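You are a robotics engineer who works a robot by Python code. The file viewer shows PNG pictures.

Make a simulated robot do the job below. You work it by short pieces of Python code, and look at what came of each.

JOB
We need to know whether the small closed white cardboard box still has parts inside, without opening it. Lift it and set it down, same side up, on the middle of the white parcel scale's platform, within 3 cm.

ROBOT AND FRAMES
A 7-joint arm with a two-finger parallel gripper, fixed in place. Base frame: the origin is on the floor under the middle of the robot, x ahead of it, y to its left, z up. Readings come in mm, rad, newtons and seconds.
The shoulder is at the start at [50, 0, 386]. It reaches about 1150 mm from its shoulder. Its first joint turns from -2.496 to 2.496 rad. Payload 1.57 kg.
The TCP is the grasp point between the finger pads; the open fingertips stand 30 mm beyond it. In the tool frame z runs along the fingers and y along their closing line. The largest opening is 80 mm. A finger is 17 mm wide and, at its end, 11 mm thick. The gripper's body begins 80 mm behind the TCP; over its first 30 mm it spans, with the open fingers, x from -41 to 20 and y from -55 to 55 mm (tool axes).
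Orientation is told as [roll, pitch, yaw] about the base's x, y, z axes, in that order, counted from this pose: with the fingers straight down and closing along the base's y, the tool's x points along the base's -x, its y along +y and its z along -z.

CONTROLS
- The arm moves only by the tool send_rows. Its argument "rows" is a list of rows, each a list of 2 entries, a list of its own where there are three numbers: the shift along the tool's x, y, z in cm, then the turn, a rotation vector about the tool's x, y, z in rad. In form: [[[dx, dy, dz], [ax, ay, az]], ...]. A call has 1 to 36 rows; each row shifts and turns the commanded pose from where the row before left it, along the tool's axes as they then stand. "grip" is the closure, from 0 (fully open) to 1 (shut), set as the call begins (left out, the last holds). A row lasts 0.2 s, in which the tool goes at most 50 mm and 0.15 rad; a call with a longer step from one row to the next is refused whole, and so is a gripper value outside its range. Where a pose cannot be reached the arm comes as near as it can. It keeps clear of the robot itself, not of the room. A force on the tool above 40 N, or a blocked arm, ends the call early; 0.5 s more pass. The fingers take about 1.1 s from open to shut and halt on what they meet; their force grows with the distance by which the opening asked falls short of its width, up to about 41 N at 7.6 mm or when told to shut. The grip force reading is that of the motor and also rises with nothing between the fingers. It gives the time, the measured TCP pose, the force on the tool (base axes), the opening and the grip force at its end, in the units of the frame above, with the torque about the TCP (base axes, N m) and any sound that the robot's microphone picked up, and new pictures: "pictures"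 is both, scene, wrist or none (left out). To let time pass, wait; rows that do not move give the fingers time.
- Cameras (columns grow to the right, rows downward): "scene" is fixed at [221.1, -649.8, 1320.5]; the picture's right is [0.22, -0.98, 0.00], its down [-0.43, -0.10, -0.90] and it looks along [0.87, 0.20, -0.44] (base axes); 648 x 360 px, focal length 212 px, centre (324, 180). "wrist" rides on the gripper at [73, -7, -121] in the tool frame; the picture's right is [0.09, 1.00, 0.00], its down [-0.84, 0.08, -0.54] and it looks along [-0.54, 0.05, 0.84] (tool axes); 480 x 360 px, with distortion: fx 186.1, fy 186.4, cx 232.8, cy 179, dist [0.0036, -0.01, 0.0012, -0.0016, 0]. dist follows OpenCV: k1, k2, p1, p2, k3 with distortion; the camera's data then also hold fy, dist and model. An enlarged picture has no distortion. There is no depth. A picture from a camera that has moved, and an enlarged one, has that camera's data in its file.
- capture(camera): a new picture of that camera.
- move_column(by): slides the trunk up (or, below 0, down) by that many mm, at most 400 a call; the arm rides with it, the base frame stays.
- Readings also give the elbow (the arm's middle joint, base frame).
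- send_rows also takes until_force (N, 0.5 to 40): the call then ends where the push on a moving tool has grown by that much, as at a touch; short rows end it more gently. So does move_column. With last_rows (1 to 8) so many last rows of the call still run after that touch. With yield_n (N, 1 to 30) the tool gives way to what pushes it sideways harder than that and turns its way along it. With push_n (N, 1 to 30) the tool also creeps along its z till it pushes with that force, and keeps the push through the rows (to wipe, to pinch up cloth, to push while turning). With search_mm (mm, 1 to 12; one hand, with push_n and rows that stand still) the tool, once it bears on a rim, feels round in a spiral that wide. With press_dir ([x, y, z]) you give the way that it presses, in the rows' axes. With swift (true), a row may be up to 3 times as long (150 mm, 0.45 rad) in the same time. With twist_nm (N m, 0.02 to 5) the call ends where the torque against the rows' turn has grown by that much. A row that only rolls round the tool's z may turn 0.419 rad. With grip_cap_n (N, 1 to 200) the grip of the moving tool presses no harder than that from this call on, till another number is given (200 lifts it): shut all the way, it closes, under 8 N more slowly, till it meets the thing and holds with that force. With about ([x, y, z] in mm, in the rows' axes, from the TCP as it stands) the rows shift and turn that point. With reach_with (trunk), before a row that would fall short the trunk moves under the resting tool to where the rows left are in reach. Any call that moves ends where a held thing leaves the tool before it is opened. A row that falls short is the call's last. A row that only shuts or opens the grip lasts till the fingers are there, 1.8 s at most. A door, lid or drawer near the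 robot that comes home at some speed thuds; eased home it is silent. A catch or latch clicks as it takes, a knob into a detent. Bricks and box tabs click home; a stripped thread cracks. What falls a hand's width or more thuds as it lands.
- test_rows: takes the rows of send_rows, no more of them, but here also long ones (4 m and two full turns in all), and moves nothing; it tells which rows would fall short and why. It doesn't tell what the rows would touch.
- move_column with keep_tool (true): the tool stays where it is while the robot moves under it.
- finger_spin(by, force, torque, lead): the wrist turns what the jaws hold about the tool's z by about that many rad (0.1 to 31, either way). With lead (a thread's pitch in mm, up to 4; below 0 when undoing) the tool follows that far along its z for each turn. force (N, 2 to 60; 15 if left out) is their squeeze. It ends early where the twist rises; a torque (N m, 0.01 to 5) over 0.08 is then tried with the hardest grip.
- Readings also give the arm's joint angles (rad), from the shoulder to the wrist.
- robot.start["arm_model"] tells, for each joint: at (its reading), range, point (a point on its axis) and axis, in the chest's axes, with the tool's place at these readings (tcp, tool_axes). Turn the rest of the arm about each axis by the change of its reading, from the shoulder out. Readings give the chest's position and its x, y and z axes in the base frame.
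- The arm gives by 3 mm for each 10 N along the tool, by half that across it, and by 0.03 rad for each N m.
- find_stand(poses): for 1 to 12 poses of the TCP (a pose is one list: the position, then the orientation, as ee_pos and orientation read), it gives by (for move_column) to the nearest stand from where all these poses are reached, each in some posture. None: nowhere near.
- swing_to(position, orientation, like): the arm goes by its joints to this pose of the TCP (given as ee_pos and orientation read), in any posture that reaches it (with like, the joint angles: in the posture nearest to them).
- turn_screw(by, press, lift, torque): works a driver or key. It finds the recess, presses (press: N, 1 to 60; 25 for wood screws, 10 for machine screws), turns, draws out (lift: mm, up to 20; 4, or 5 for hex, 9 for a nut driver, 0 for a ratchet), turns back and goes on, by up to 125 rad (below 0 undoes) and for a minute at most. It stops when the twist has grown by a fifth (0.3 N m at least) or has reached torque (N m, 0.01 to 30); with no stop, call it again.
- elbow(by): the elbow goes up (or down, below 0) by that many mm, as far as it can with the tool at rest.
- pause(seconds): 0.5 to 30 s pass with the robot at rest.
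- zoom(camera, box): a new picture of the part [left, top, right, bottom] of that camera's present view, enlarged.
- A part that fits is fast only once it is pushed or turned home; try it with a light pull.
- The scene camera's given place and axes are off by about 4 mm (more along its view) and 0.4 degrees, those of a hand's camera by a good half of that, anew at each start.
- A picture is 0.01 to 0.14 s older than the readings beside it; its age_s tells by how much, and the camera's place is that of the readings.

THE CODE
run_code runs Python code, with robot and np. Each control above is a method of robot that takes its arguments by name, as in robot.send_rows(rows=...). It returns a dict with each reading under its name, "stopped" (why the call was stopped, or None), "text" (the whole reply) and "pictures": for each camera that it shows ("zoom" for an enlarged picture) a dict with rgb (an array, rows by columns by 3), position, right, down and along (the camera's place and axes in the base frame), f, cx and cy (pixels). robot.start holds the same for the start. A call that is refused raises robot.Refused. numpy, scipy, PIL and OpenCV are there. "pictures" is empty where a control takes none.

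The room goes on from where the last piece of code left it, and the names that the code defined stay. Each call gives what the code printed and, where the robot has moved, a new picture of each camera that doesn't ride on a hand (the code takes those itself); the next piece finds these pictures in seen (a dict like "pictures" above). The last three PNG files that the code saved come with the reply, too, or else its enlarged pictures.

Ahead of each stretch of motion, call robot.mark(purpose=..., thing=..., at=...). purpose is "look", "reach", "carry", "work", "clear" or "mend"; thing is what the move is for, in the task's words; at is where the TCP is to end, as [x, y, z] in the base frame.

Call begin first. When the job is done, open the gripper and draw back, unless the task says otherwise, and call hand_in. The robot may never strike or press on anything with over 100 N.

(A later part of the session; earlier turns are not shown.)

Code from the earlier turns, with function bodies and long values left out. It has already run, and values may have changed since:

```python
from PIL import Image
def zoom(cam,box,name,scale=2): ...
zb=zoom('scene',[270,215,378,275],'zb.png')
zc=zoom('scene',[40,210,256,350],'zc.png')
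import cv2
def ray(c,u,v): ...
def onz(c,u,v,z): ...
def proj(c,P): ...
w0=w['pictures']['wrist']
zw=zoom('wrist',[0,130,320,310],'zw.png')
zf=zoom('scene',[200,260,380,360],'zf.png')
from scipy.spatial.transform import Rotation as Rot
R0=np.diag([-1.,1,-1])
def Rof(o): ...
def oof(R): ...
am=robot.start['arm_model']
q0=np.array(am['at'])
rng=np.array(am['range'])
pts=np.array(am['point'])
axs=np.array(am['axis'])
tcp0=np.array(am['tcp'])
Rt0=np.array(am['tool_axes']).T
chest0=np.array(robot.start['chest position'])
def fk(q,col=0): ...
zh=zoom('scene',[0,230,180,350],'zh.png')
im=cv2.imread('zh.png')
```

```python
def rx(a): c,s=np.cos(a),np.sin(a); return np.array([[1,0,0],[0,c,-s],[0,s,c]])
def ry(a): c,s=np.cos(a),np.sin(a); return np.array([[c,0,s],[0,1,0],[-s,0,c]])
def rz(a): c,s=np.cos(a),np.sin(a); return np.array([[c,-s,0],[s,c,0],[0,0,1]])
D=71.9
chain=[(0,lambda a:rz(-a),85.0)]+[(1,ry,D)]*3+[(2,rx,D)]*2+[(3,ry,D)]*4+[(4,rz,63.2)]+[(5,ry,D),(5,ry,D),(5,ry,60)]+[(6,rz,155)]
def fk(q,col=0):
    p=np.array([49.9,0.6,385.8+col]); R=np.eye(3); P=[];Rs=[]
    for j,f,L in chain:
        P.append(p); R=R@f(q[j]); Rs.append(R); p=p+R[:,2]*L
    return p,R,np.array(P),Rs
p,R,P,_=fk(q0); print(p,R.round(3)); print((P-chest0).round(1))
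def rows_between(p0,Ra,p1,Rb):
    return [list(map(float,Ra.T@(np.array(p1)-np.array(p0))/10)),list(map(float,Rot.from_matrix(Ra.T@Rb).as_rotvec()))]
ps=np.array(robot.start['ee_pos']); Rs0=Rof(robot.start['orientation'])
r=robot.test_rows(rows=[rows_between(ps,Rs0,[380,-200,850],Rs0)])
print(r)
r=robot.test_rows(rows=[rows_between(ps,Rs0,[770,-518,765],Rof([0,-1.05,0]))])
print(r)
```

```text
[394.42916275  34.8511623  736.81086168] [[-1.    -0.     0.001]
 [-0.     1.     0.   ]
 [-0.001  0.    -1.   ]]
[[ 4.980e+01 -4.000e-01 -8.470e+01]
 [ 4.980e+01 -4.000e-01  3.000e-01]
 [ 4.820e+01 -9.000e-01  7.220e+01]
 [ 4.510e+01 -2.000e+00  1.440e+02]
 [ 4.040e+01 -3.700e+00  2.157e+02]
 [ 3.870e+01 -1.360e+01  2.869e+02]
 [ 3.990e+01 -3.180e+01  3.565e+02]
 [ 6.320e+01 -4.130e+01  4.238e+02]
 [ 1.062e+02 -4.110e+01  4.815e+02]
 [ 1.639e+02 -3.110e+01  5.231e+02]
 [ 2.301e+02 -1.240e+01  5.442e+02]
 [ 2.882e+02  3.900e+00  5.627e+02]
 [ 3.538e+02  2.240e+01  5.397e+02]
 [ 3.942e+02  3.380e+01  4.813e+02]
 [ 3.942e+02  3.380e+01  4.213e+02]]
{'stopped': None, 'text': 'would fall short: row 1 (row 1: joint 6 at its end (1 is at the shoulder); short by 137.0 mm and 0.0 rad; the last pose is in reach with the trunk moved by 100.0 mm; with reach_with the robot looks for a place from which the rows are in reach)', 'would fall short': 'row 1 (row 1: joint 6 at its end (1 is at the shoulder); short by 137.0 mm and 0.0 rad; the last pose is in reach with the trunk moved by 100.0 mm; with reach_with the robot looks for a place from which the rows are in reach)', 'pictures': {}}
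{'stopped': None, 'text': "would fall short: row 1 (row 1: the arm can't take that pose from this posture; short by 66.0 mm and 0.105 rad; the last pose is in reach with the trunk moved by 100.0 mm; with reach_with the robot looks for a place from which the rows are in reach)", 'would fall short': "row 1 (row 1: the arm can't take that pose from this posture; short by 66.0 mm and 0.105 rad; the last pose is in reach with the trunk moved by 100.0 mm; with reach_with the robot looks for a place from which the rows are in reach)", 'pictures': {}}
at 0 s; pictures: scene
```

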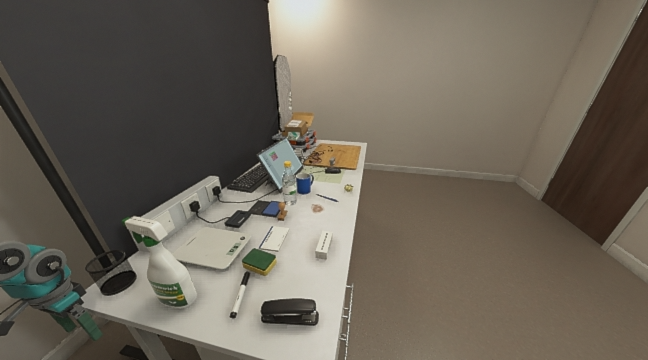

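```python
from scipy.optimize import least_squares
Z=738
print('stapler base',[onz(zf,u/2,v/2,Z+3)[:2].round(1) for u,v in((445,448),(830,473),(856,380))])
for h in (40,50,60,70): print(h,[onz(zf,u/2,v/2,Z+h)[:2].round(1) for u,v in((442,370),(465,297),(820,285),(825,360))])
print('spray base',[onz(zc,u/2,v/2,Z)[:2].round(1) for u,v in((712,478),(750,497),(800,505),(840,501),(870,485),(893,460),(900,440))])
def ik(p,R,qi,col=100,fix=None,w=0.0):
    def f(q):
        pp,RR,_,_=fk(q,col)
        e=list(pp-p)+list(300*Rot.from_matrix(RR@R.T).as_rotvec())
        if fix: e.append(300*(q[fix[0]]-fix[1]))
        if w: e+=list(w*(q-qi))
        return e
    s=least_squares(f,np.clip(qi,rng[:,0]+1e-4,rng[:,1]-1e-4),bounds=(rng[:,0],rng[:,1]))
    return s.x,np.linalg.norm(s.fun[:6])
FL=rz(np.pi)
def Rg(pitch,yaw): return Rof([0,pitch,yaw])@FL
np.set_printoptions(suppress=True,linewidth=200,precision=2)
rs=np.random.RandomState(0)
for P,pitch in (([772,-518,764],-1.05),([780,-518,764],-1.1)):
  sols=[]
  for k in range(40):
    qi=rs.uniform(rng[:,0],rng[:,1]); qi[0]=rs.uniform(-0.5,1.5)
    q,e=ik(np.array(P),Rg(pitch,0),qi)
    if e<0.5: sols.append(q)
  sols.sort(key=lambda q:q[2])
  print(P,pitch)
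  for q in sols[::2]:
    PP=fk(q,100)[2]; print(q,PP[9].round(),PP[11].round(),PP[12].round(),PP[13].round())
```

```text
stapler base [array([ 507.7, -417.8]), array([ 530.4, -556.4]), array([ 564.6, -557.4])]
40 [array([ 513.4, -418.9]), array([ 540.2, -414.2]), array([ 574. , -541.6]), array([ 547.1, -550.8])]
50 [array([ 508.1, -423.2]), array([ 534.3, -418.6]), array([ 567.5, -543.6]), array([ 541.1, -552.6])]
60 [array([ 502.7, -427.4]), array([ 528.4, -422.9]), array([ 561. , -545.6]), array([ 535.1, -554.4])]
70 [array([ 497.3, -431.7]), array([ 522.5, -427.3]), array([ 554.5, -547.6]), array([ 529.1, -556.2])]
spray base [array([ 493.2, -109.7]), array([ 489. , -139.6]), array([ 491.4, -169.8]), array([ 498. , -189.2]), array([ 509.3, -198.2]), array([ 524.5, -199.7]), array([ 535.7, -194.5])]
[772, -518, 764] -1.05
[ 0.92  0.44 -0.05 -0.06  0.74  0.43  2.41] [ 375. -375.  809.] [ 457. -462.  873.] [ 518. -498.  884.] [ 586. -518.  871.]
[ 0.87  0.43 -0.01 -0.03 -2.38 -0.41 -0.79] [ 375. -368.  822.] [ 458. -460.  878.] [ 518. -497.  886.] [ 586. -518.  871.]
[ 0.85  0.42 -0.   -0.03 -2.39 -0.41 -0.8 ] [ 376. -367.  824.] [ 458. -459.  879.] [ 518. -497.  886.] [ 586. -518.  871.]
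[ 0.85  0.47 -0.   -0.1  -2.41 -0.45 -0.7 ] [ 382. -377.  793.] [ 457. -461.  867.] [ 517. -498.  882.] [ 586. -518.  871.]
[ 0.83  0.42  0.01 -0.03 -2.39 -0.41 -0.81] [ 377. -365.  825.] [ 458. -458.  879.] [ 519. -497.  887.] [ 586. -518.  871.]
[ 0.81  0.42  0.02 -0.03 -2.39 -0.41 -0.82] [ 377. -365.  825.] [ 458. -458.  879.] [ 519. -497.  887.] [ 586. -518.  871.]
[ 0.8   0.42  0.03 -0.03  0.75  0.42  2.32] [ 378. -364.  825.] [ 459. -458.  879.] [ 519. -497.  887.] [ 586. -518.  871.]
[ 0.79  0.42  0.03 -0.03  0.75  0.42  2.32] [ 379. -363.  825.] [ 459. -457.  879.] [ 519. -497.  887.] [ 586. -518.  871.]
[ 0.76  0.42  0.05 -0.03 -2.4  -0.42 -0.83] [ 380. -362.  824.] [ 459. -457.  879.] [ 519. -496.  887.] [ 586. -518.  871.]
[ 0.74  0.42  0.07 -0.03  0.74  0.42  2.31] [ 382. -361.  823.] [ 459. -456.  878.] [ 519. -496.  886.] [ 586. -518.  871.]
[ 0.72  0.43  0.08 -0.04  0.73  0.43  2.31] [ 383. -360.  820.] [ 460. -456.  877.] [ 519. -496.  886.] [ 586. -518.  871.]
[ 0.69  0.45  0.1  -0.08 -2.41 -0.45 -0.78] [ 389. -363.  804.] [ 460. -456.  871.] [ 518. -496.  884.] [ 586. -518.  871.]
[780, -518, 764] -1.1
[ 0.99  0.45 -0.1  -0.06  0.79  0.4   2.39] [ 372. -379.  803.] [ 458. -464.  863.] [ 520. -499.  873.] [ 588. -518.  862.]
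[ 0.98  0.43 -0.09 -0.04 -2.33 -0.39 -0.78] [ 371. -376.  811.] [ 458. -463.  866.] [ 520. -499.  874.] [ 588. -518.  862.]
[ 0.93  0.42 -0.06 -0.01 -2.32 -0.38 -0.84] [ 372. -370.  822.] [ 459. -461.  870.] [ 521. -498.  876.] [ 588. -518.  862.]
[ 0.88  0.41 -0.03 -0.    0.82  0.38  2.27] [ 374. -366.  826.] [ 460. -460.  871.] [ 521. -498.  876.] [ 588. -518.  862.]
[ 0.86  0.41 -0.01 -0.   -2.32 -0.38 -0.88] [ 375. -365.  827.] [ 460. -459.  872.] [ 521. -497.  877.] [ 588. -518.  862.]
[ 0.86  0.41 -0.01  0.   -2.32 -0.38 -0.88] [ 375. -365.  828.] [ 460. -459.  872.] [ 521. -497.  877.] [ 588. -518.  862.]
[ 0.85  0.41 -0.    0.   -2.32 -0.38 -0.88] [ 375. -364.  828.] [ 461. -459.  872.] [ 521. -497.  877.] [ 588. -518.  862.]
[ 0.81  0.41  0.02  0.   -2.33 -0.38 -0.89] [ 377. -362.  829.] [ 461. -458.  872.] [ 521. -497.  877.] [ 588. -518.  862.]
[0.8  0.41 0.02 0.   0.81 0.38 2.24] [ 377. -361.  829.] [ 461. -458.  872.] [ 521. -497.  877.] [ 588. -518.  862.]
[ 0.79  0.41  0.03  0.   -2.33 -0.38 -0.9 ] [ 378. -361.  829.] [ 461. -458.  872.] [ 521. -497.  877.] [ 588. -518.  862.]
[ 0.77  0.41  0.05  0.   -2.34 -0.39 -0.91] [ 379. -360.  829.] [ 461. -457.  872.] [ 521. -497.  877.] [ 588. -518.  861.]
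[ 0.76  0.49  0.06 -0.13 -2.37 -0.46 -0.7 ] [ 392. -375.  772.] [ 461. -461.  850.] [ 520. -497.  869.] [ 588. -518.  862.]
[ 0.71  0.41  0.08 -0.   -2.35 -0.39 -0.91] [ 382. -357.  826.] [ 462. -456.  871.] [ 522. -496.  876.] [ 588. -518.  862.]
[ 0.7   0.41  0.09 -0.01  0.78  0.4   2.23] [ 383. -357.  825.] [ 462. -456.  871.] [ 522. -496.  876.] [ 588. -518.  862.]
[ 0.68  0.42  0.11 -0.01 -2.36 -0.4  -0.91] [ 384. -356.  823.] [ 463. -455.  870.] [ 522. -496.  876.] [ 588. -518.  862.]
[ 0.66  0.42  0.11 -0.02  0.77  0.41  2.24] [ 385. -355.  821.] [ 463. -455.  870.] [ 522. -496.  876.] [ 588. -518.  862.]
[ 0.65  0.42  0.12 -0.02  0.77  0.41  2.24] [ 386. -355.  820.] [ 463. -455.  869.] [ 522. -496.  876.] [ 588. -518.  862.]
at 0 s; pictures: none, as the robot has not moved
```

```python
from scipy.spatial import cKDTree
def ell(c,a,b,z,n=36): t=np.linspace(0,2*np.pi,n,endpoint=False); return np.c_[c[0]+a*np.cos(t),c[1]+b*np.sin(t),np.full(n,z)]
def boxpts(c,sx,sy,z0,z1,yaw=0,st=8):
    g=np.array(np.meshgrid(np.linspace(-sx/2,sx/2,int(sx/st)+2),np.linspace(-sy/2,sy/2,int(sy/st)+2),np.linspace(z0,z1,int((z1-z0)/st)+2))).reshape(3,-1).T
    return g@rz(yaw).T+[c[0],c[1],0]
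def build(Z):
    ob={}
    sp=[ell((524,-152),35,52,Z+h) for h in range(0,141,10)]+[ell((524,-148),np.interp(h,[140,210],[35,18]),np.interp(h,[140,210],[52,20]),Z+h) for h in range(150,231,10)]
    ob['spray']=np.vstack(sp+[boxpts((526,-137),34,125,Z+215,Z+275)])
    ob['stapler']=boxpts((535,-487),44,155,Z,Z+60,yaw=0.18)
    ob['table']=boxpts((734,-255),600,730,Z-25,Z,st=10)
    ob['cup']=np.vstack([ell((518,73),48,48,Z+h) for h in range(0,111,10)])
    ob['sponge']=boxpts((665,-305),95,95,Z,Z+35)
    ob['scale']=boxpts((707,-120),180,230,Z,Z+20)
    return {k:cKDTree(v) for k,v in ob.items()}
OB=build(Z)
def spheres(q,col):
    p,R,P,_=fk(q,col); S=[]
    for i in range(1,14):
        for t in (0,0.33,0.67): S.append((*(P[i]*(1-t)+P[i+1]*t),55))
    for loc,r in (([0,0,-170],60),([0,0,-135],45),([-10,25,-100],32),([-10,-25,-100],32),([78,-7,-128],28),([0,45,-60],12),([0,-45,-60],12),([0,45,-20],11),([0,-45,-20],11),([0,45,21],10),([0,-45,21],10)):
        S.append((*(p+R@np.array(loc,float)),r))
    return np.array(S)
def clear(q,col=103,fingers=True):
    S=spheres(q,col)
    if not fingers: S=S[:-6]
    return {k:int((t.query(S[:,:3])[0]-S[:,3]).min()) for k,t in OB.items()}
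qg,e=ik(np.array([772,-518,764]),Rg(-1.05,0),np.array([0.8,0.42,0.03,-0.03,0.75,0.42,2.32]),103)
print(qg,e,clear(qg,fingers=False))
for yaw in (0.6,0.8,0.9,1.0,1.1,1.2,1.3,1.4,1.57):
    P=np.array([707-35*np.cos(yaw),-114-35*np.sin(yaw),784])
    print('yaw',yaw,robot.find_stand(poses=[list(P)+list(oof(Rg(-1.05,yaw)))])['text'])
    for q3 in (-0.5,-0.35,-0.2,-0.1,0,0.1,0.2,0.35):
        q,e=ik(P,Rg(-1.05,yaw),qg,103,fix=(2,q3))
        if e<1: print('  ',q,clear(q,fingers=False))
```

```text
[ 0.8   0.42  0.03 -0.02  0.75  0.41  2.31] 0.6476650611394438 {'spray': 150, 'stapler': 19, 'table': 35, 'cup': 287, 'sponge': 112, 'scale': 223}
yaw 0.6 by: 0.0
   [ 1.2   0.06 -0.5   0.34  2.03  0.53  1.5 ] {'spray': -35, 'stapler': 137, 'table': 55, 'cup': 168, 'sponge': 41, 'scale': 35}
   [ 1.    0.09 -0.35  0.36  1.75  0.48  1.44] {'spray': -35, 'stapler': 137, 'table': 55, 'cup': 168, 'sponge': 41, 'scale': 35}
   [ 0.82  0.11 -0.2   0.37  1.49  0.43  1.41] {'spray': -35, 'stapler': 137, 'table': 55, 'cup': 168, 'sponge': 41, 'scale': 35}
   [ 0.71  0.12 -0.1   0.38  1.32  0.39  1.42] {'spray': -35, 'stapler': 137, 'table': 55, 'cup': 168, 'sponge': 41, 'scale': 35}
   [0.59 0.13 0.   0.38 1.14 0.36 1.46] {'spray': -35, 'stapler': 137, 'table': 55, 'cup': 168, 'sponge': 41, 'scale': 35}
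   [0.48 0.13 0.1  0.37 0.95 0.34 1.51] {'spray': -35, 'stapler': 137, 'table': 55, 'cup': 168, 'sponge': 41, 'scale': 35}
   [0.37 0.12 0.2  0.37 0.74 0.32 1.59] {'spray': -35, 'stapler': 137, 'table': 55, 'cup': 168, 'sponge': 41, 'scale': 35}
   [0.18 0.11 0.35 0.35 0.39 0.3  1.75] {'spray': -35, 'stapler': 137, 'table': 55, 'cup': 168, 'sponge': 41, 'scale': 35}
yaw 0.8 by: 100.0
   [ 1.37  0.11 -0.5   0.25  1.96  0.56  1.52] {'spray': 1, 'stapler': 108, 'table': 55, 'cup': 193, 'sponge': 30, 'scale': 35}
   [ 1.11  0.15 -0.35  0.29  1.67  0.53  1.45] {'spray': 1, 'stapler': 108, 'table': 55, 'cup': 193, 'sponge': 30, 'scale': 35}
   [ 0.89  0.16 -0.2   0.31  1.41  0.49  1.42] {'spray': 1, 'stapler': 108, 'table': 55, 'cup': 193, 'sponge': 30, 'scale': 35}
   [ 0.76  0.17 -0.1   0.31  1.25  0.47  1.43] {'spray': 1, 'stapler': 108, 'table': 55, 'cup': 193, 'sponge': 30, 'scale': 35}
   [0.63 0.18 0.   0.31 1.08 0.45 1.45] {'spray': 1, 'stapler': 108, 'table': 55, 'cup': 193, 'sponge': 30, 'scale': 35}
   [0.51 0.18 0.1  0.31 0.91 0.43 1.49] {'spray': 1, 'stapler': 108, 'table': 55, 'cup': 193, 'sponge': 30, 'scale': 35}
   [0.37 0.17 0.2  0.3  0.73 0.42 1.54] {'spray': 1, 'stapler': 108, 'table': 55, 'cup': 193, 'sponge': 30, 'scale': 35}
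   [0.16 0.16 0.35 0.27 0.44 0.42 1.64] {'spray': 1, 'stapler': 108, 'table': 55, 'cup': 193, 'sponge': 30, 'scale': 35}
yaw 0.9 by: 100.0
   [ 1.44  0.16 -0.5   0.18  1.9   0.56  1.58] {'spray': 19, 'stapler': 98, 'table': 55, 'cup': 205, 'sponge': 27, 'scale': 35}
   [ 1.15  0.18 -0.35  0.24  1.63  0.55  1.48] {'spray': 19, 'stapler': 98, 'table': 55, 'cup': 205, 'sponge': 27, 'scale': 35}
   [ 0.92  0.19 -0.2   0.27  1.38  0.52  1.44] {'spray': 19, 'stapler': 98, 'table': 55, 'cup': 205, 'sponge': 27, 'scale': 35}
   [ 0.78  0.2  -0.1   0.27  1.22  0.51  1.44] {'spray': 19, 'stapler': 98, 'table': 55, 'cup': 205, 'sponge': 27, 'scale': 35}
   [0.64 0.2  0.   0.28 1.06 0.49 1.46] {'spray': 19, 'stapler': 98, 'table': 55, 'cup': 205, 'sponge': 27, 'scale': 35}
   [0.51 0.2  0.1  0.27 0.89 0.48 1.49] {'spray': 19, 'stapler': 98, 'table': 55, 'cup': 205, 'sponge': 27, 'scale': 35}
   [0.37 0.2  0.2  0.26 0.73 0.48 1.53] {'spray': 19, 'stapler': 97, 'table': 55, 'cup': 205, 'sponge': 27, 'scale': 35}
   [0.14 0.19 0.35 0.23 0.48 0.48 1.6 ] {'spray': 19, 'stapler': 97, 'table': 55, 'cup': 205, 'sponge': 27, 'scale': 35}
yaw 1.0 by: 100.0
   [ 1.51  0.25 -0.5   0.07  1.72  0.55  1.76] {'spray': 37, 'stapler': 85, 'table': 55, 'cup': 217, 'sponge': 25, 'scale': 35}
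   [ 1.19  0.22 -0.35  0.18  1.58  0.56  1.54] {'spray': 37, 'stapler': 90, 'table': 55, 'cup': 217, 'sponge': 25, 'scale': 35}
   [ 0.94  0.23 -0.2   0.22  1.35  0.55  1.48] {'spray': 37, 'stapler': 90, 'table': 55, 'cup': 217, 'sponge': 25, 'scale': 35}
   [ 0.79  0.23 -0.1   0.23  1.2   0.54  1.47] {'spray': 37, 'stapler': 90, 'table': 55, 'cup': 217, 'sponge': 25, 'scale': 35}
   [0.65 0.23 0.   0.23 1.05 0.54 1.47] {'spray': 37, 'stapler': 90, 'table': 55, 'cup': 217, 'sponge': 25, 'scale': 35}
   [0.51 0.23 0.1  0.23 0.89 0.53 1.49] {'spray': 37, 'stapler': 90, 'table': 55, 'cup': 217, 'sponge': 25, 'scale': 35}
   [0.36 0.23 0.2  0.22 0.74 0.53 1.52] {'spray': 37, 'stapler': 89, 'table': 55, 'cup': 217, 'sponge': 25, 'scale': 35}
   [0.12 0.23 0.35 0.18 0.53 0.55 1.58] {'spray': 37, 'stapler': 89, 'table': 55, 'cup': 217, 'sponge': 25, 'scale': 35}
yaw 1.1 by: 100.0
   [ 1.22  0.28 -0.35  0.1   1.51  0.58  1.66] {'spray': 50, 'stapler': 81, 'table': 55, 'cup': 228, 'sponge': 23, 'scale': 35}
   [ 0.96  0.27 -0.2   0.17  1.33  0.59  1.54] {'spray': 50, 'stapler': 84, 'table': 55, 'cup': 228, 'sponge': 23, 'scale': 35}
   [ 0.8   0.27 -0.1   0.18  1.19  0.58  1.51] {'spray': 50, 'stapler': 85, 'table': 55, 'cup': 228, 'sponge': 23, 'scale': 35}
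   [0.65 0.27 0.   0.19 1.05 0.58 1.5 ] {'spray': 50, 'stapler': 85, 'table': 55, 'cup': 228, 'sponge': 23, 'scale': 35}
   [0.5  0.27 0.1  0.18 0.91 0.58 1.51] {'spray': 50, 'stapler': 85, 'table': 55, 'cup': 228, 'sponge': 23, 'scale': 35}
   [0.35 0.27 0.2  0.17 0.78 0.59 1.53] {'spray': 50, 'stapler': 84, 'table': 55, 'cup': 228, 'sponge': 23, 'scale': 35}
   [0.1  0.27 0.35 0.12 0.6  0.62 1.57] {'spray': 50, 'stapler': 83, 'table': 55, 'cup': 216, 'sponge': 23, 'scale': 35}
yaw 1.2 by: 100.0
   [ 0.97  0.32 -0.2   0.09  1.31  0.62  1.64] {'spray': 62, 'stapler': 78, 'table': 55, 'cup': 239, 'sponge': 22, 'scale': 35}
   [ 0.81  0.31 -0.1   0.12  1.19  0.62  1.57] {'spray': 62, 'stapler': 81, 'table': 55, 'cup': 239, 'sponge': 22, 'scale': 35}
   [0.66 0.31 0.   0.13 1.07 0.63 1.55] {'spray': 62, 'stapler': 82, 'table': 55, 'cup': 239, 'sponge': 22, 'scale': 35}
   [0.5  0.31 0.1  0.12 0.95 0.64 1.55] {'spray': 62, 'stapler': 82, 'table': 55, 'cup': 231, 'sponge': 22, 'scale': 35}
   [0.34 0.31 0.2  0.11 0.84 0.65 1.56] {'spray': 62, 'stapler': 81, 'table': 55, 'cup': 218, 'sponge': 22, 'scale': 35}
yaw 1.3 by: 100.0
   [ 0.82  0.38 -0.1   0.02  1.23  0.67  1.73] {'spray': 75, 'stapler': 66, 'table': 55, 'cup': 249, 'sponge': 22, 'scale': 35}
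   [ 0.66  0.36 -0.    0.05  1.13  0.68  1.65] {'spray': 66, 'stapler': 72, 'table': 55, 'cup': 239, 'sponge': 22, 'scale': 35}
yaw 1.4 by: None
yaw 1.57 by: None
at 0 s; pictures: scene
```

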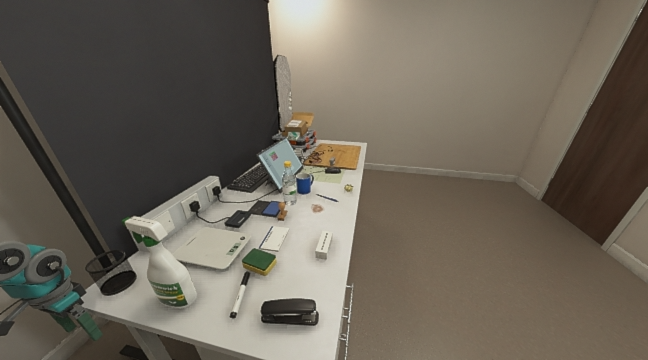

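```python
robot.mark(purpose='reach',thing='small closed white cardboard box',at=[772,-518,764])
r=robot.move_column(by=102)
print(r['text'])
zw1=zoom('wrist',[0,80,320,260],'zw1.png')
w1=robot.capture(camera='wrist')['pictures']['wrist']
Image.fromarray(w1['rgb']).resize((960,720),Image.BICUBIC).save('w1.png')
```

```text
clock: 1.8
ee_pos: [395.4, 33.8, 837.9]
orientation: [-0.001, 0.003, 0.001]
wrist_force: [0.5, 0.5, 0.1]
ft_torque: [0.01, -0.02, 0.0]
opening: 79.9
grip_force: 0.1
joint angles: [-0.335, -0.023, 0.124, 0.333, -0.258, 0.623, 0.274]
elbow: [167.8, -31.7, 1096.4]
trunk travel left (down, up): [-208.0, 2.0]
chest position: [0.2, 0.5, 572.9]
chest axes: [[1.0, 0.0, -0.0005], [0.0, 1.0, -0.0009], [0.0005, 0.0009, 1.0]]
zw1.png {'position': array([323. ,  28.8, 960.2]), 'right': array([-0.09,  1.  , -0.  ]), 'down': array([0.84, 0.08, 0.54]), 'along': array([ 0.54,  0.05, -0.84]), 'f': 273.5, 'cx': 351.1, 'cy': 193.7, 'age_s': 0.111} (358, 480, 3)
at 2 s; pictures: scene, zw1.png, w1.png
```

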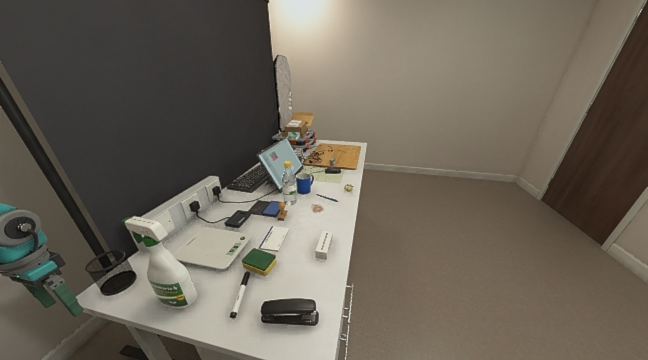

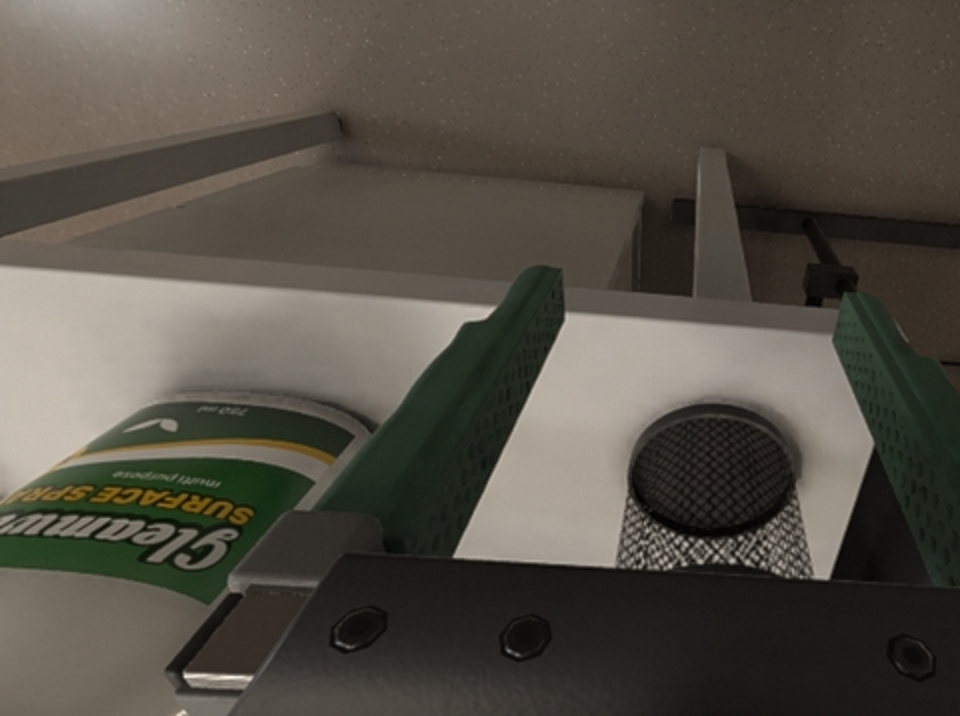

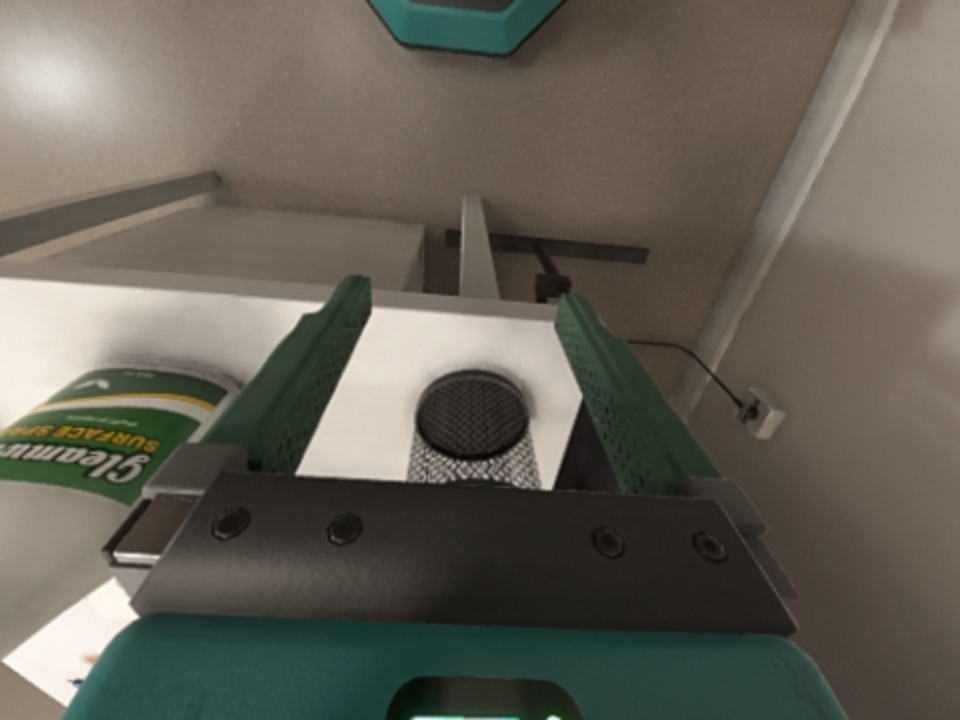

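```python
for Zt in (730,735,740,745):
    print(Zt,[onz(zw,u/2,v/2,Zt)[:2].round(1) for u,v in((0,291),(345,312),(500,323),(895,349))],'|',[onz(zw1,u/2,v/2,Zt)[:2].round(1) for u,v in((0,265),(490,305),(570,311),(832,333))])
print('spray base wrist',[onz(zw1,u/2,v/2,738)[:2].round(1) for u,v in((160,398),(250,391),(330,402),(375,428))])
print('cup base wrist',[onz(zw1,u/2,v/2,738)[:2].round(1) for u,v in((712,403),(635,470),(792,470),(712,536))])
print('cup scene',[onz(zc,u/2,v/2,738)[:2].round(1) for u,v in((405,420),(590,340),(450,440),(540,310),(540,405))])
cur=r
qs=np.array(cur['joint angles']); COL=102.4
PITCH=-1.08
Rgr=Rg(PITCH,0); G=np.array([772,-518,764.])
pre=G-Rgr[:,2]*85+[0,0,12]
qp,e=ik(pre,Rgr,qg,COL,fix=(2,0.05)); print(pre,qp,e,clear(qp,COL))
for t in np.linspace(0,1,15):
    q=qs+(qp-qs)*t; print(round(t,2),fk(q,COL)[0].round(),clear(q,COL))
```

```text
730 [array([ 443.6, -171.8]), array([442.6, -70.9]), array([442.8, -23.9]), array([442.4, 102.3])] | [array([ 435.7, -269.8]), array([434.9, -58.2]), array([434.4, -22. ]), array([434.3, 100.2])]
735 [array([ 438.8, -163.9]), array([437.9, -67. ]), array([438. , -21.8]), array([437.7,  99.4])] | [array([ 433.2, -263.3]), array([432.4, -56.3]), array([432. , -20.9]), array([431.8,  98.7])]
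740 [array([ 434.1, -156.1]), array([433.2, -63.1]), array([433.3, -19.8]), array([433. ,  96.5])] | [array([ 430.8, -256.8]), array([430. , -54.4]), array([429.6, -19.8]), array([429.4,  97.1])]
745 [array([ 429.3, -148.3]), array([428.4, -59.3]), array([428.6, -17.7]), array([428.3,  93.7])] | [array([ 428.3, -250.3]), array([427.6, -52.5]), array([427.2, -18.7]), array([427. ,  95.6])]
spray base wrist [array([ 496.2, -221.8]), array([ 487.8, -176.5]), array([ 490.8, -139.5]), array([ 505.1, -121.1])]
cup base wrist [array([473.8,  47.5]), array([520.8,  11. ]), array([512.9,  94.6]), array([567.4,  57.2])]
cup scene [array([482.3,  96.2]), array([550.1,  45.5]), array([478.5,  56.8]), array([561.2,  99.7]), array([507.5,  29.4])]
[ 697.03 -518.    816.06] [0.85 0.3  0.05 0.12 0.85 0.38 2.06] 2.5573996840781684e-13 {'spray': 193, 'stapler': 34, 'table': 58, 'cup': 307, 'sponge': 115, 'scale': 232}
0.0 [395.  35. 840.] {'spray': 98, 'stapler': 408, 'table': 80, 'cup': 65, 'sponge': 326, 'scale': 220}
0.07 [429.  34. 838.] {'spray': 68, 'stapler': 404, 'table': 66, 'cup': 21, 'sponge': 310, 'scale': 193}
0.14 [466.  28. 836.] {'spray': 36, 'stapler': 392, 'table': 60, 'cup': 6, 'sponge': 290, 'scale': 155}
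0.21 [504.  14. 835.] {'spray': 1, 'stapler': 369, 'table': 56, 'cup': 14, 'sponge': 268, 'scale': 113}
0.29 [542.  -5. 834.] {'spray': -32, 'stapler': 343, 'table': 52, 'cup': 17, 'sponge': 241, 'scale': 76}
0.36 [579. -32. 833.] {'spray': -56, 'stapler': 315, 'table': 49, 'cup': 64, 'sponge': 209, 'scale': 62}
0.43 [614. -66. 832.] {'spray': -49, 'stapler': 284, 'table': 46, 'cup': 97, 'sponge': 175, 'scale': 41}
0.5 [ 645. -106.  831.] {'spray': -41, 'stapler': 247, 'table': 45, 'cup': 126, 'sponge': 142, 'scale': 25}
0.57 [ 673. -152.  830.] {'spray': -34, 'stapler': 208, 'table': 44, 'cup': 169, 'sponge': 108, 'scale': 25}
0.64 [ 695. -204.  829.] {'spray': 11, 'stapler': 168, 'table': 45, 'cup': 220, 'sponge': 67, 'scale': 25}
0.71 [ 710. -260.  827.] {'spray': 51, 'stapler': 130, 'table': 46, 'cup': 258, 'sponge': 27, 'scale': 26}
0.79 [ 719. -321.  825.] {'spray': 91, 'stapler': 96, 'table': 48, 'cup': 266, 'sponge': 13, 'scale': 50}
0.86 [ 720. -385.  823.] {'spray': 126, 'stapler': 72, 'table': 51, 'cup': 277, 'sponge': 17, 'scale': 103}
0.93 [ 713. -451.  820.] {'spray': 160, 'stapler': 53, 'table': 54, 'cup': 292, 'sponge': 51, 'scale': 166}
1.0 [ 697. -518.  816.] {'spray': 193, 'stapler': 34, 'table': 58, 'cup': 307, 'sponge': 115, 'scale': 232}
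at 2 s; pictures: none, as the robot has not moved
```

```python
Z=750
CS=np.array([221.1,-649.8,1320.5]); k=(1320.5-750)/(1320.5-738)
OB={n:cKDTree(CS+(t.data-CS)*k) for n,t in build(738).items()}
T=np.array([onz(zb,u/2,v/2,Z+32) for u,v in((547,431),(681,455),(752,205),(632,187))]); print(T,T.mean(0))
for x in (760,765,770,775,780):
    for pt in (-1.0,-1.05,-1.1,-1.15):
        q,e=ik(np.array([x,-522,776.]),Rg(pt,0),qg,COL); print(x,pt,q,round(e,1),clear(q,COL,False)['stapler'])
```

```text
[[ 741.43 -501.95  782.  ]
 [ 741.02 -541.03  782.  ]
 [ 849.41 -540.81  782.  ]
 [ 849.41 -501.57  782.  ]] [ 795.32 -521.34  782.  ]
760 -1.0 [ 0.81  0.44  0.03 -0.07  0.7   0.46  2.4 ] 4.2 21
760 -1.05 [ 0.81  0.41  0.03 -0.01  0.76  0.42  2.29] 0.0 15
760 -1.1 [0.8  0.38 0.04 0.04 0.83 0.38 2.16] 0.0 7
760 -1.15 [0.77 0.36 0.07 0.08 0.9  0.35 2.05] 0.0 -1
765 -1.0 [ 0.8   0.44  0.03 -0.07  0.7   0.45  2.4 ] 6.7 23
765 -1.05 [ 0.81  0.44  0.03 -0.07  0.74  0.44  2.38] 0.2 19
765 -1.1 [0.78 0.39 0.05 0.03 0.82 0.38 2.19] 0.0 10
765 -1.15 [0.74 0.37 0.08 0.06 0.88 0.36 2.08] 0.0 0
770 -1.0 [ 0.8   0.44  0.03 -0.07  0.69  0.45  2.41] 9.2 24
770 -1.05 [ 0.8   0.44  0.03 -0.07  0.74  0.44  2.38] 2.7 21
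770 -1.1 [0.78 0.4  0.05 0.   0.81 0.39 2.23] 0.0 13
770 -1.15 [0.79 0.38 0.04 0.05 0.89 0.36 2.11] 0.0 2
775 -1.0 [ 0.79  0.44  0.03 -0.07  0.69  0.45  2.41] 11.7 26
775 -1.05 [ 0.8   0.44  0.03 -0.07  0.73  0.44  2.38] 5.2 21
775 -1.1 [ 0.8   0.42  0.03 -0.03  0.79  0.41  2.29] 0.0 14
775 -1.15 [0.75 0.39 0.07 0.03 0.86 0.37 2.14] 0.0 4
780 -1.0 [ 0.79  0.44  0.03 -0.07  0.69  0.44  2.41] 14.2 24
780 -1.05 [ 0.79  0.44  0.03 -0.07  0.73  0.43  2.39] 7.7 20
780 -1.1 [ 0.8   0.45  0.03 -0.06  0.78  0.42  2.36] 1.5 13
780 -1.15 [ 0.86  0.4  -0.01  0.01  0.88  0.37  2.2 ] 0.0 4
at 2 s; pictures: none, as the robot has not moved
```

```python
from scipy.optimize import minimize
PITCH=-1.06
Rgr=Rg(PITCH,0); G=np.array([762,-521.5,776.])
pre=G-Rgr[:,2]*75+[0,0,14]
qp,e=ik(pre,Rgr,qg,COL,fix=(2,0.05)); print(pre,qp,e,clear(qp,COL))
def clearf(q,col):
    S=spheres(q,col); return {k:(t.query(S[:,:3])[0]-S[:,3]).min() for k,t in OB.items()}
def bez(C,t):
    from math import comb
    n=len(C)-1; return sum(comb(n,i)*t**i*(1-t)**(n-i)*C[i] for i in range(n+1))
need={'spray':60,'stapler':34,'table':45,'cup':45,'sponge':45,'scale':45}
ts=np.linspace(0,1,21)
base=np.array([qs+(qp-qs)/3,qs+(qp-qs)*2/3])
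def res(x):
    C=[qs,*(base+x.reshape(2,7)),qp]; out=[]; Pp=[]
    for t in ts:
        q=bez(C,t); c=clearf(q,COL); Pp.append(fk(q,COL)[0])
        out+=[3*max(0,need[k]-c[k]) for k in need]
        out+=list(1000*np.maximum(0,q-(rng[:,1]-0.05)))+list(1000*np.maximum(0,rng[:,0]+0.05-q))
    Pp=np.array(Pp)
    out+=list(np.diff(Pp,axis=0).ravel()*0.6)+list(np.diff(Pp,2,axis=0).ravel()*1.5)
    out+=list((x.reshape(2,7)*[10,60,300,60,30,60,15]).ravel())
    return np.array(out)
x0=np.zeros((2,7)); x0[:,0]=0.4; x0[:,1]=-0.1; x0[:,3]=0.05
s=least_squares(res,x0.ravel(),diff_step=None,max_nfev=25)
C=[qs,*(base+s.x.reshape(2,7)),qp]
for t in ts:
    q=bez(C,t); print(round(t,2),q,fk(q,COL)[0].round(),clear(q,COL))
```

```text
[ 696.57 -521.5   826.67] [0.85 0.32 0.05 0.09 0.81 0.4  2.14] 2.8492965879362454e-13 {'spray': 181, 'stapler': 40, 'table': 56, 'cup': 294, 'sponge': 112, 'scale': 227}
0.0 [-0.34 -0.02  0.12  0.33 -0.26  0.62  0.27] [395.  35. 840.] {'spray': 102, 'stapler': 411, 'table': 67, 'cup': 61, 'sponge': 325, 'scale': 209}
0.05 [-0.17 -0.03  0.12  0.34 -0.22  0.63  0.41] [386. -13. 842.] {'spray': 74, 'stapler': 374, 'table': 68, 'cup': 58, 'sponge': 308, 'scale': 212}
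0.1 [-0.02 -0.03  0.12  0.34 -0.19  0.63  0.54] [377. -52. 845.] {'spray': 67, 'stapler': 349, 'table': 70, 'cup': 75, 'sponge': 303, 'scale': 205}
0.15 [ 0.12 -0.03  0.11  0.33 -0.15  0.63  0.66] [369. -85. 847.] {'spray': 75, 'stapler': 326, 'table': 73, 'cup': 99, 'sponge': 290, 'scale': 205}
0.2 [ 0.24 -0.03  0.11  0.33 -0.12  0.63  0.78] [ 365. -115.  850.] {'spray': 80, 'stapler': 308, 'table': 76, 'cup': 126, 'sponge': 264, 'scale': 204}
0.25 [ 0.34 -0.02  0.1   0.32 -0.08  0.63  0.89] [ 363. -142.  852.] {'spray': 70, 'stapler': 288, 'table': 78, 'cup': 154, 'sponge': 241, 'scale': 202}
0.3 [ 0.44 -0.01  0.1   0.32 -0.05  0.63  0.99] [ 366. -167.  855.] {'spray': 61, 'stapler': 264, 'table': 81, 'cup': 182, 'sponge': 220, 'scale': 198}
0.35 [ 0.52  0.    0.1   0.31 -0.01  0.62  1.09] [ 372. -192.  858.] {'spray': 57, 'stapler': 231, 'table': 83, 'cup': 209, 'sponge': 202, 'scale': 193}
0.4 [0.58 0.02 0.09 0.29 0.03 0.61 1.19] [ 381. -218.  860.] {'spray': 59, 'stapler': 199, 'table': 85, 'cup': 226, 'sponge': 185, 'scale': 186}
0.45 [0.64 0.03 0.09 0.28 0.07 0.61 1.28] [ 394. -243.  861.] {'spray': 68, 'stapler': 165, 'table': 88, 'cup': 240, 'sponge': 171, 'scale': 176}
0.5 [0.69 0.05 0.08 0.27 0.12 0.6  1.37] [ 411. -270.  863.] {'spray': 72, 'stapler': 132, 'table': 88, 'cup': 258, 'sponge': 158, 'scale': 169}
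0.55 [0.73 0.07 0.08 0.25 0.17 0.58 1.45] [ 430. -297.  863.] {'spray': 59, 'stapler': 100, 'table': 78, 'cup': 277, 'sponge': 142, 'scale': 167}
0.6 [0.76 0.09 0.08 0.24 0.22 0.57 1.53] [ 453. -324.  863.] {'spray': 60, 'stapler': 70, 'table': 73, 'cup': 299, 'sponge': 125, 'scale': 169}
0.65 [0.79 0.12 0.07 0.22 0.28 0.56 1.61] [ 479. -351.  861.] {'spray': 75, 'stapler': 44, 'table': 72, 'cup': 319, 'sponge': 108, 'scale': 166}
0.7 [0.81 0.14 0.07 0.2  0.34 0.54 1.69] [ 507. -377.  859.] {'spray': 100, 'stapler': 33, 'table': 70, 'cup': 319, 'sponge': 99, 'scale': 151}
0.75 [0.82 0.17 0.07 0.18 0.4  0.52 1.76] [ 538. -403.  856.] {'spray': 130, 'stapler': 39, 'table': 68, 'cup': 312, 'sponge': 80, 'scale': 144}
0.8 [0.83 0.2  0.06 0.16 0.47 0.5  1.84] [ 570. -428.  852.] {'spray': 160, 'stapler': 33, 'table': 65, 'cup': 307, 'sponge': 54, 'scale': 148}
0.85 [0.84 0.23 0.06 0.14 0.55 0.48 1.91] [ 603. -452.  847.] {'spray': 189, 'stapler': 48, 'table': 62, 'cup': 302, 'sponge': 53, 'scale': 163}
0.9 [0.85 0.26 0.06 0.12 0.63 0.45 1.99] [ 636. -475.  841.] {'spray': 187, 'stapler': 53, 'table': 60, 'cup': 298, 'sponge': 70, 'scale': 184}
0.95 [0.85 0.29 0.05 0.11 0.71 0.43 2.06] [ 668. -498.  834.] {'spray': 184, 'stapler': 46, 'table': 58, 'cup': 296, 'sponge': 90, 'scale': 205}
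1.0 [0.85 0.32 0.05 0.09 0.81 0.4  2.14] [ 697. -522.  827.] {'spray': 181, 'stapler': 40, 'table': 56, 'cup': 294, 'sponge': 112, 'scale': 227}
at 2 s; pictures: none, as the robot has not moved
```

```python
def mkrows(poses):
    return [rows_between(poses[i][0],poses[i][1],poses[i+1][0],poses[i+1][1]) for i in range(len(poses)-1)]
def resample(fn,n,ramp=0.22,N=300):
    tt=np.linspace(0,1,N); ps=[fn(t) for t in tt]
    d=[np.hypot(np.linalg.norm(ps[i+1][0]-ps[i][0])/50,Rot.from_matrix(ps[i][1].T@ps[i+1][1]).magnitude()/0.15) for i in range(N-1)]
    S=np.r_[0,np.cumsum(d)]; S/=S[-1]
    m=(np.arange(n)+0.5)/n; v=np.minimum(1,np.minimum(m,1-m)/ramp); v=np.sin(v*np.pi/2)
    u=np.r_[0,np.cumsum(v)]/v.sum()
    return [fn(t) for t in np.interp(u,S,tt)]
def stat(rows): return max(np.linalg.norm(r[0]) for r in rows),max(np.linalg.norm(r[1]) for r in rows)
poses=resample(lambda t:fk(bez(C,t),COL)[:2],26)
poses[0]=(np.array(cur['ee_pos']),Rof(cur['orientation']))
rows=mkrows(poses); print(stat(rows))
print(robot.test_rows(rows=rows)['text'])
print(robot.test_rows(rows=rows+mkrows([poses[-1],(G,Rgr)]))['text'])
print(robot.test_rows(rows=rows+mkrows([poses[-1],(G+[8,0,0],Rgr)]))['text'])
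# clearance if the arm picks another elbow place
for q3 in (-0.15,0.0,0.25):
    q=qs.copy(); m={k:999 for k in OB}
    for p_,R_ in poses:
        q,e=ik(p_,R_,q,COL,fix=(2,q3))
        if e<2:
            c=clear(q,COL); m={k:min(m[k],c[k]) for k in m}
    print(q3,m)
```

```text
(np.float64(4.38914673551394), np.float64(0.17231272034231537))
every row is in reach
every row is in reach
every row is in reach
-0.15 {'spray': 57, 'stapler': 33, 'table': 56, 'cup': 56, 'sponge': 53, 'scale': 144}
0.0 {'spray': 57, 'stapler': 33, 'table': 56, 'cup': 56, 'sponge': 53, 'scale': 144}
0.25 {'spray': 57, 'stapler': 33, 'table': 56, 'cup': 56, 'sponge': 53, 'scale': 144}
at 2 s; pictures: scene
```

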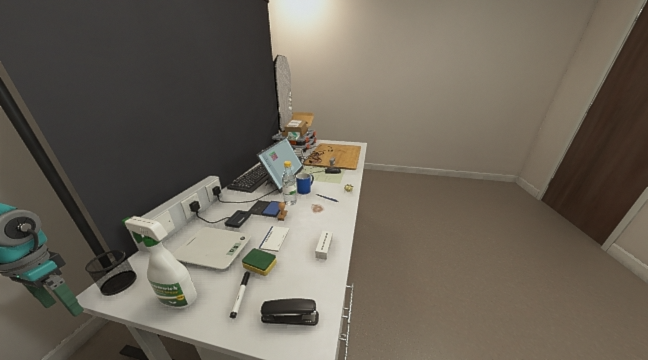

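```python
poses=resample(lambda t:fk(bez(C,t),COL)[:2],32)
poses[0]=(np.array(cur['ee_pos']),Rof(cur['orientation']))
rows=mkrows(poses); print(stat(rows))
robot.mark(purpose='reach',thing='small closed white cardboard box',at=[762,-521.5,776])
cur=robot.send_rows(rows=rows,grip=0,pictures='wrist')
print(cur['text']); print(pre,oof(Rgr))
w2=robot.capture(camera='wrist')['pictures']['wrist']
Image.fromarray(w2['rgb']).resize((960,720),Image.BICUBIC).save('w2.png')
zs2=zoom('scene',[180,220,400,360],'zs2.png')
```

```text
(np.float64(3.573614743511068), np.float64(0.14007106198764943))
clock: 9.3
ee_pos: [694.3, -521.5, 829.1]
orientation: [-0.005, 1.059, 3.138]
wrist_force: [-0.6, 0.3, 0.0]
ft_torque: [0.04, 0.03, -0.02]
opening: 79.9
grip_force: 0.1
joint angles: [0.422, 0.353, 0.309, -0.007, 0.593, 0.476, 2.178]
elbow: [334.7, -333.2, 882.6]
joints allow a turn about the tool's z of: [0.873, -5.585]
trunk travel left (down, up): [-208.0, 2.0]
chest position: [2.2, -1.2, 573.8]
chest axes: [[1.0, 0.0, -0.0019], [0.0, 1.0, 0.0016], [0.0019, -0.0016, 1.0]]
[ 696.57 -521.5   826.67] [0.   1.06 3.14]
zs2.png {'position': array([ 221.1, -649.8, 1320.5]), 'right': array([ 0.22, -0.98,  0.  ]), 'down': array([-0.43, -0.1 , -0.9 ]), 'along': array([ 0.87,  0.2 , -0.44]), 'f': 545.0, 'cx': 411.4, 'cy': -102.9, 'age_s': 0.114} (360, 648, 3)
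at 9 s; pictures: scene, w2.png, zs2.png
```

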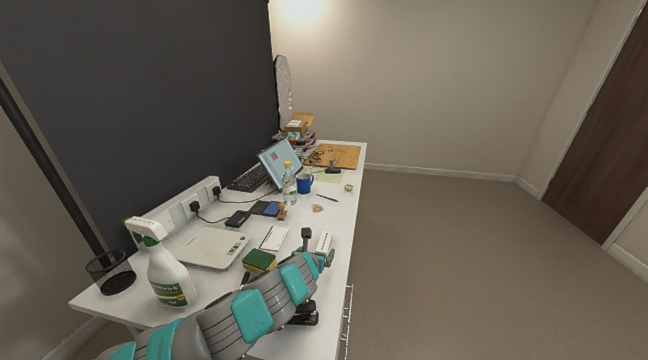

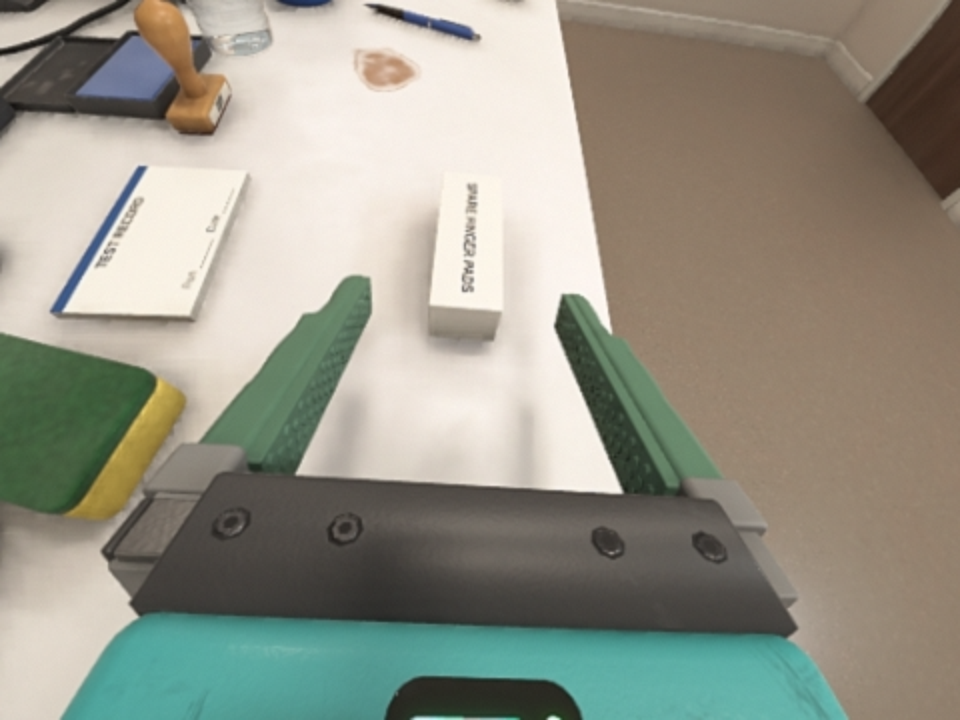

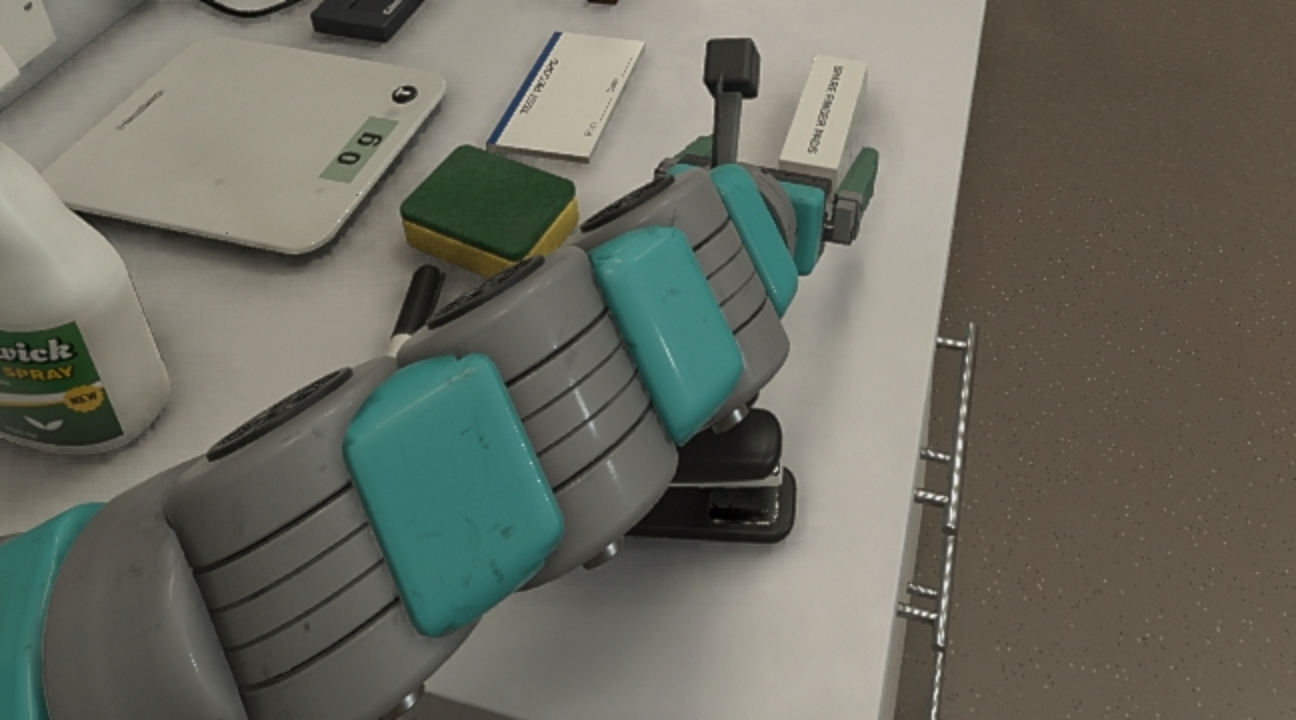

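```python
zw2=zoom('wrist',[160,75,310,187],'zw2.png')
zs3=zoom('scene',[270,215,378,275],'zs3.png')
qc=np.array(cur['joint angles']); print(fk(qc,103.3)[0],fk(qc,103.3)[2][9],clear(qc,103.3))
def jac(q,col):
    p,R,_,_=fk(q,col); J=np.zeros((6,7))
    for i in range(7):
        d=np.zeros(7); d[i]=1e-5; p2,R2,_,_=fk(q+d,col)
        J[:,i]=np.r_[(p2-p)/1000,Rot.from_matrix(R2@R.T).as_rotvec()*0.3]/1e-5
    return J
def follow(q,poses,col,sub=4):
    out=[]
    for p_,R_ in poses:
        for it in range(sub*3):
            p,R,_,_=fk(q,col); e=np.r_[(p_-p)/1000,Rot.from_matrix(R_@R.T).as_rotvec()*0.3]
            J=jac(q,col); dq=J.T@np.linalg.solve(J@J.T+1e-4*np.eye(6),e)
            q=np.clip(q+dq*min(1,0.04/max(1e-9,abs(dq).max())),rng[:,0],rng[:,1])
        out.append((q.copy(),np.linalg.norm(e)*1000))
    return out
print(follow(qs,poses,COL)[-1])
ap=[(pre+(G-pre)*t,Rgr) for t in np.linspace(0,1,7)]
for q,e in follow(qc,ap,103.3): print(q,round(e,1),clear(q,103.3,False))
im=cv2.imread('zs2.png')
p,R,P,Rs=fk(qc,103.3)
for i in (11,12,13):
    for sy in (-45,45):
        c=[proj(zs2,P[i]+Rs[i]@[35*np.cos(a),sy,35*np.sin(a)])*2 for a in np.linspace(0,2*np.pi,60)]
        cv2.polylines(im,[np.array(c).astype(np.int32)],True,(0,255,255),1)
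    c=[proj(zs2,P[i]+Rs[i]@[a,b,36])*2 for a,b in((40,45),(40,-45),(-40,-45),(-40,45))]
    cv2.polylines(im,[np.array(c).astype(np.int32)],True,(0,0,255),1)
    print(P[i],Rs[i][:,0],Rs[i][:,1])
cv2.imwrite('zs2b.png',im)
```

```text
zw2.png {'position': array([ 626. , -514.9,  951.2]), 'right': array([ 0.04, -1.  ,  0.08]), 'down': array([-0.88, -0.08, -0.47]), 'along': array([ 0.47, -0.05, -0.88]), 'f': 594.2, 'cx': 232.1, 'cy': 332.8, 'age_s': 0.124} (358, 480, 3)
zs3.png {'position': array([ 221.1, -649.8, 1320.5]), 'right': array([ 0.22, -0.98,  0.  ]), 'down': array([-0.43, -0.1 , -0.9 ]), 'along': array([ 0.87,  0.2 , -0.44]), 'f': 1271.6, 'cx': 324.0, 'cy': -210.0, 'age_s': 0.114} (360, 648, 3)
[ 693.5  -519.76  828.47] [ 334.67 -333.87  882.46] {'spray': 147, 'stapler': 40, 'table': 58, 'cup': 231, 'sponge': 111, 'scale': 226}
(array([ 0.44,  0.36,  0.3 , -0.02,  0.62,  0.48,  2.19]), np.float64(1.141173752374654e-13))
[ 0.44  0.36  0.3  -0.02  0.61  0.48  2.19] 0.0 {'spray': 145, 'stapler': 40, 'table': 84, 'cup': 231, 'sponge': 128, 'scale': 239}
[ 0.45  0.37  0.29 -0.02  0.64  0.48  2.2 ] 0.0 {'spray': 140, 'stapler': 32, 'table': 76, 'cup': 230, 'sponge': 124, 'scale': 236}
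[ 0.47  0.38  0.27 -0.03  0.66  0.47  2.21] 0.0 {'spray': 135, 'stapler': 25, 'table': 68, 'cup': 230, 'sponge': 120, 'scale': 232}
[ 0.49  0.4   0.25 -0.03  0.68  0.47  2.23] 0.0 {'spray': 131, 'stapler': 19, 'table': 59, 'cup': 231, 'sponge': 117, 'scale': 223}
[ 0.52  0.41  0.23 -0.04  0.7   0.46  2.25] 0.0 {'spray': 128, 'stapler': 15, 'table': 51, 'cup': 234, 'sponge': 114, 'scale': 215}
[ 0.56  0.42  0.2  -0.05  0.72  0.46  2.27] 0.0 {'spray': 127, 'stapler': 14, 'table': 41, 'cup': 238, 'sponge': 111, 'scale': 208}
[ 0.63  0.43  0.15 -0.06  0.73  0.45  2.3 ] 0.0 {'spray': 128, 'stapler': 15, 'table': 30, 'cup': 247, 'sponge': 109, 'scale': 204}
[ 388.48 -443.8   939.66] [ 0.55  0.47 -0.69] [0.4  0.57 0.72]
[ 441.08 -492.03  948.44] [ 0.15  0.73 -0.67] [0.4  0.57 0.72]
[ 505.95 -519.25  933.6 ] [-0.28  0.82 -0.5 ] [0.4  0.57 0.72]
at 9 s; pictures: zw2.png, zs3.png, zs2b.png
```

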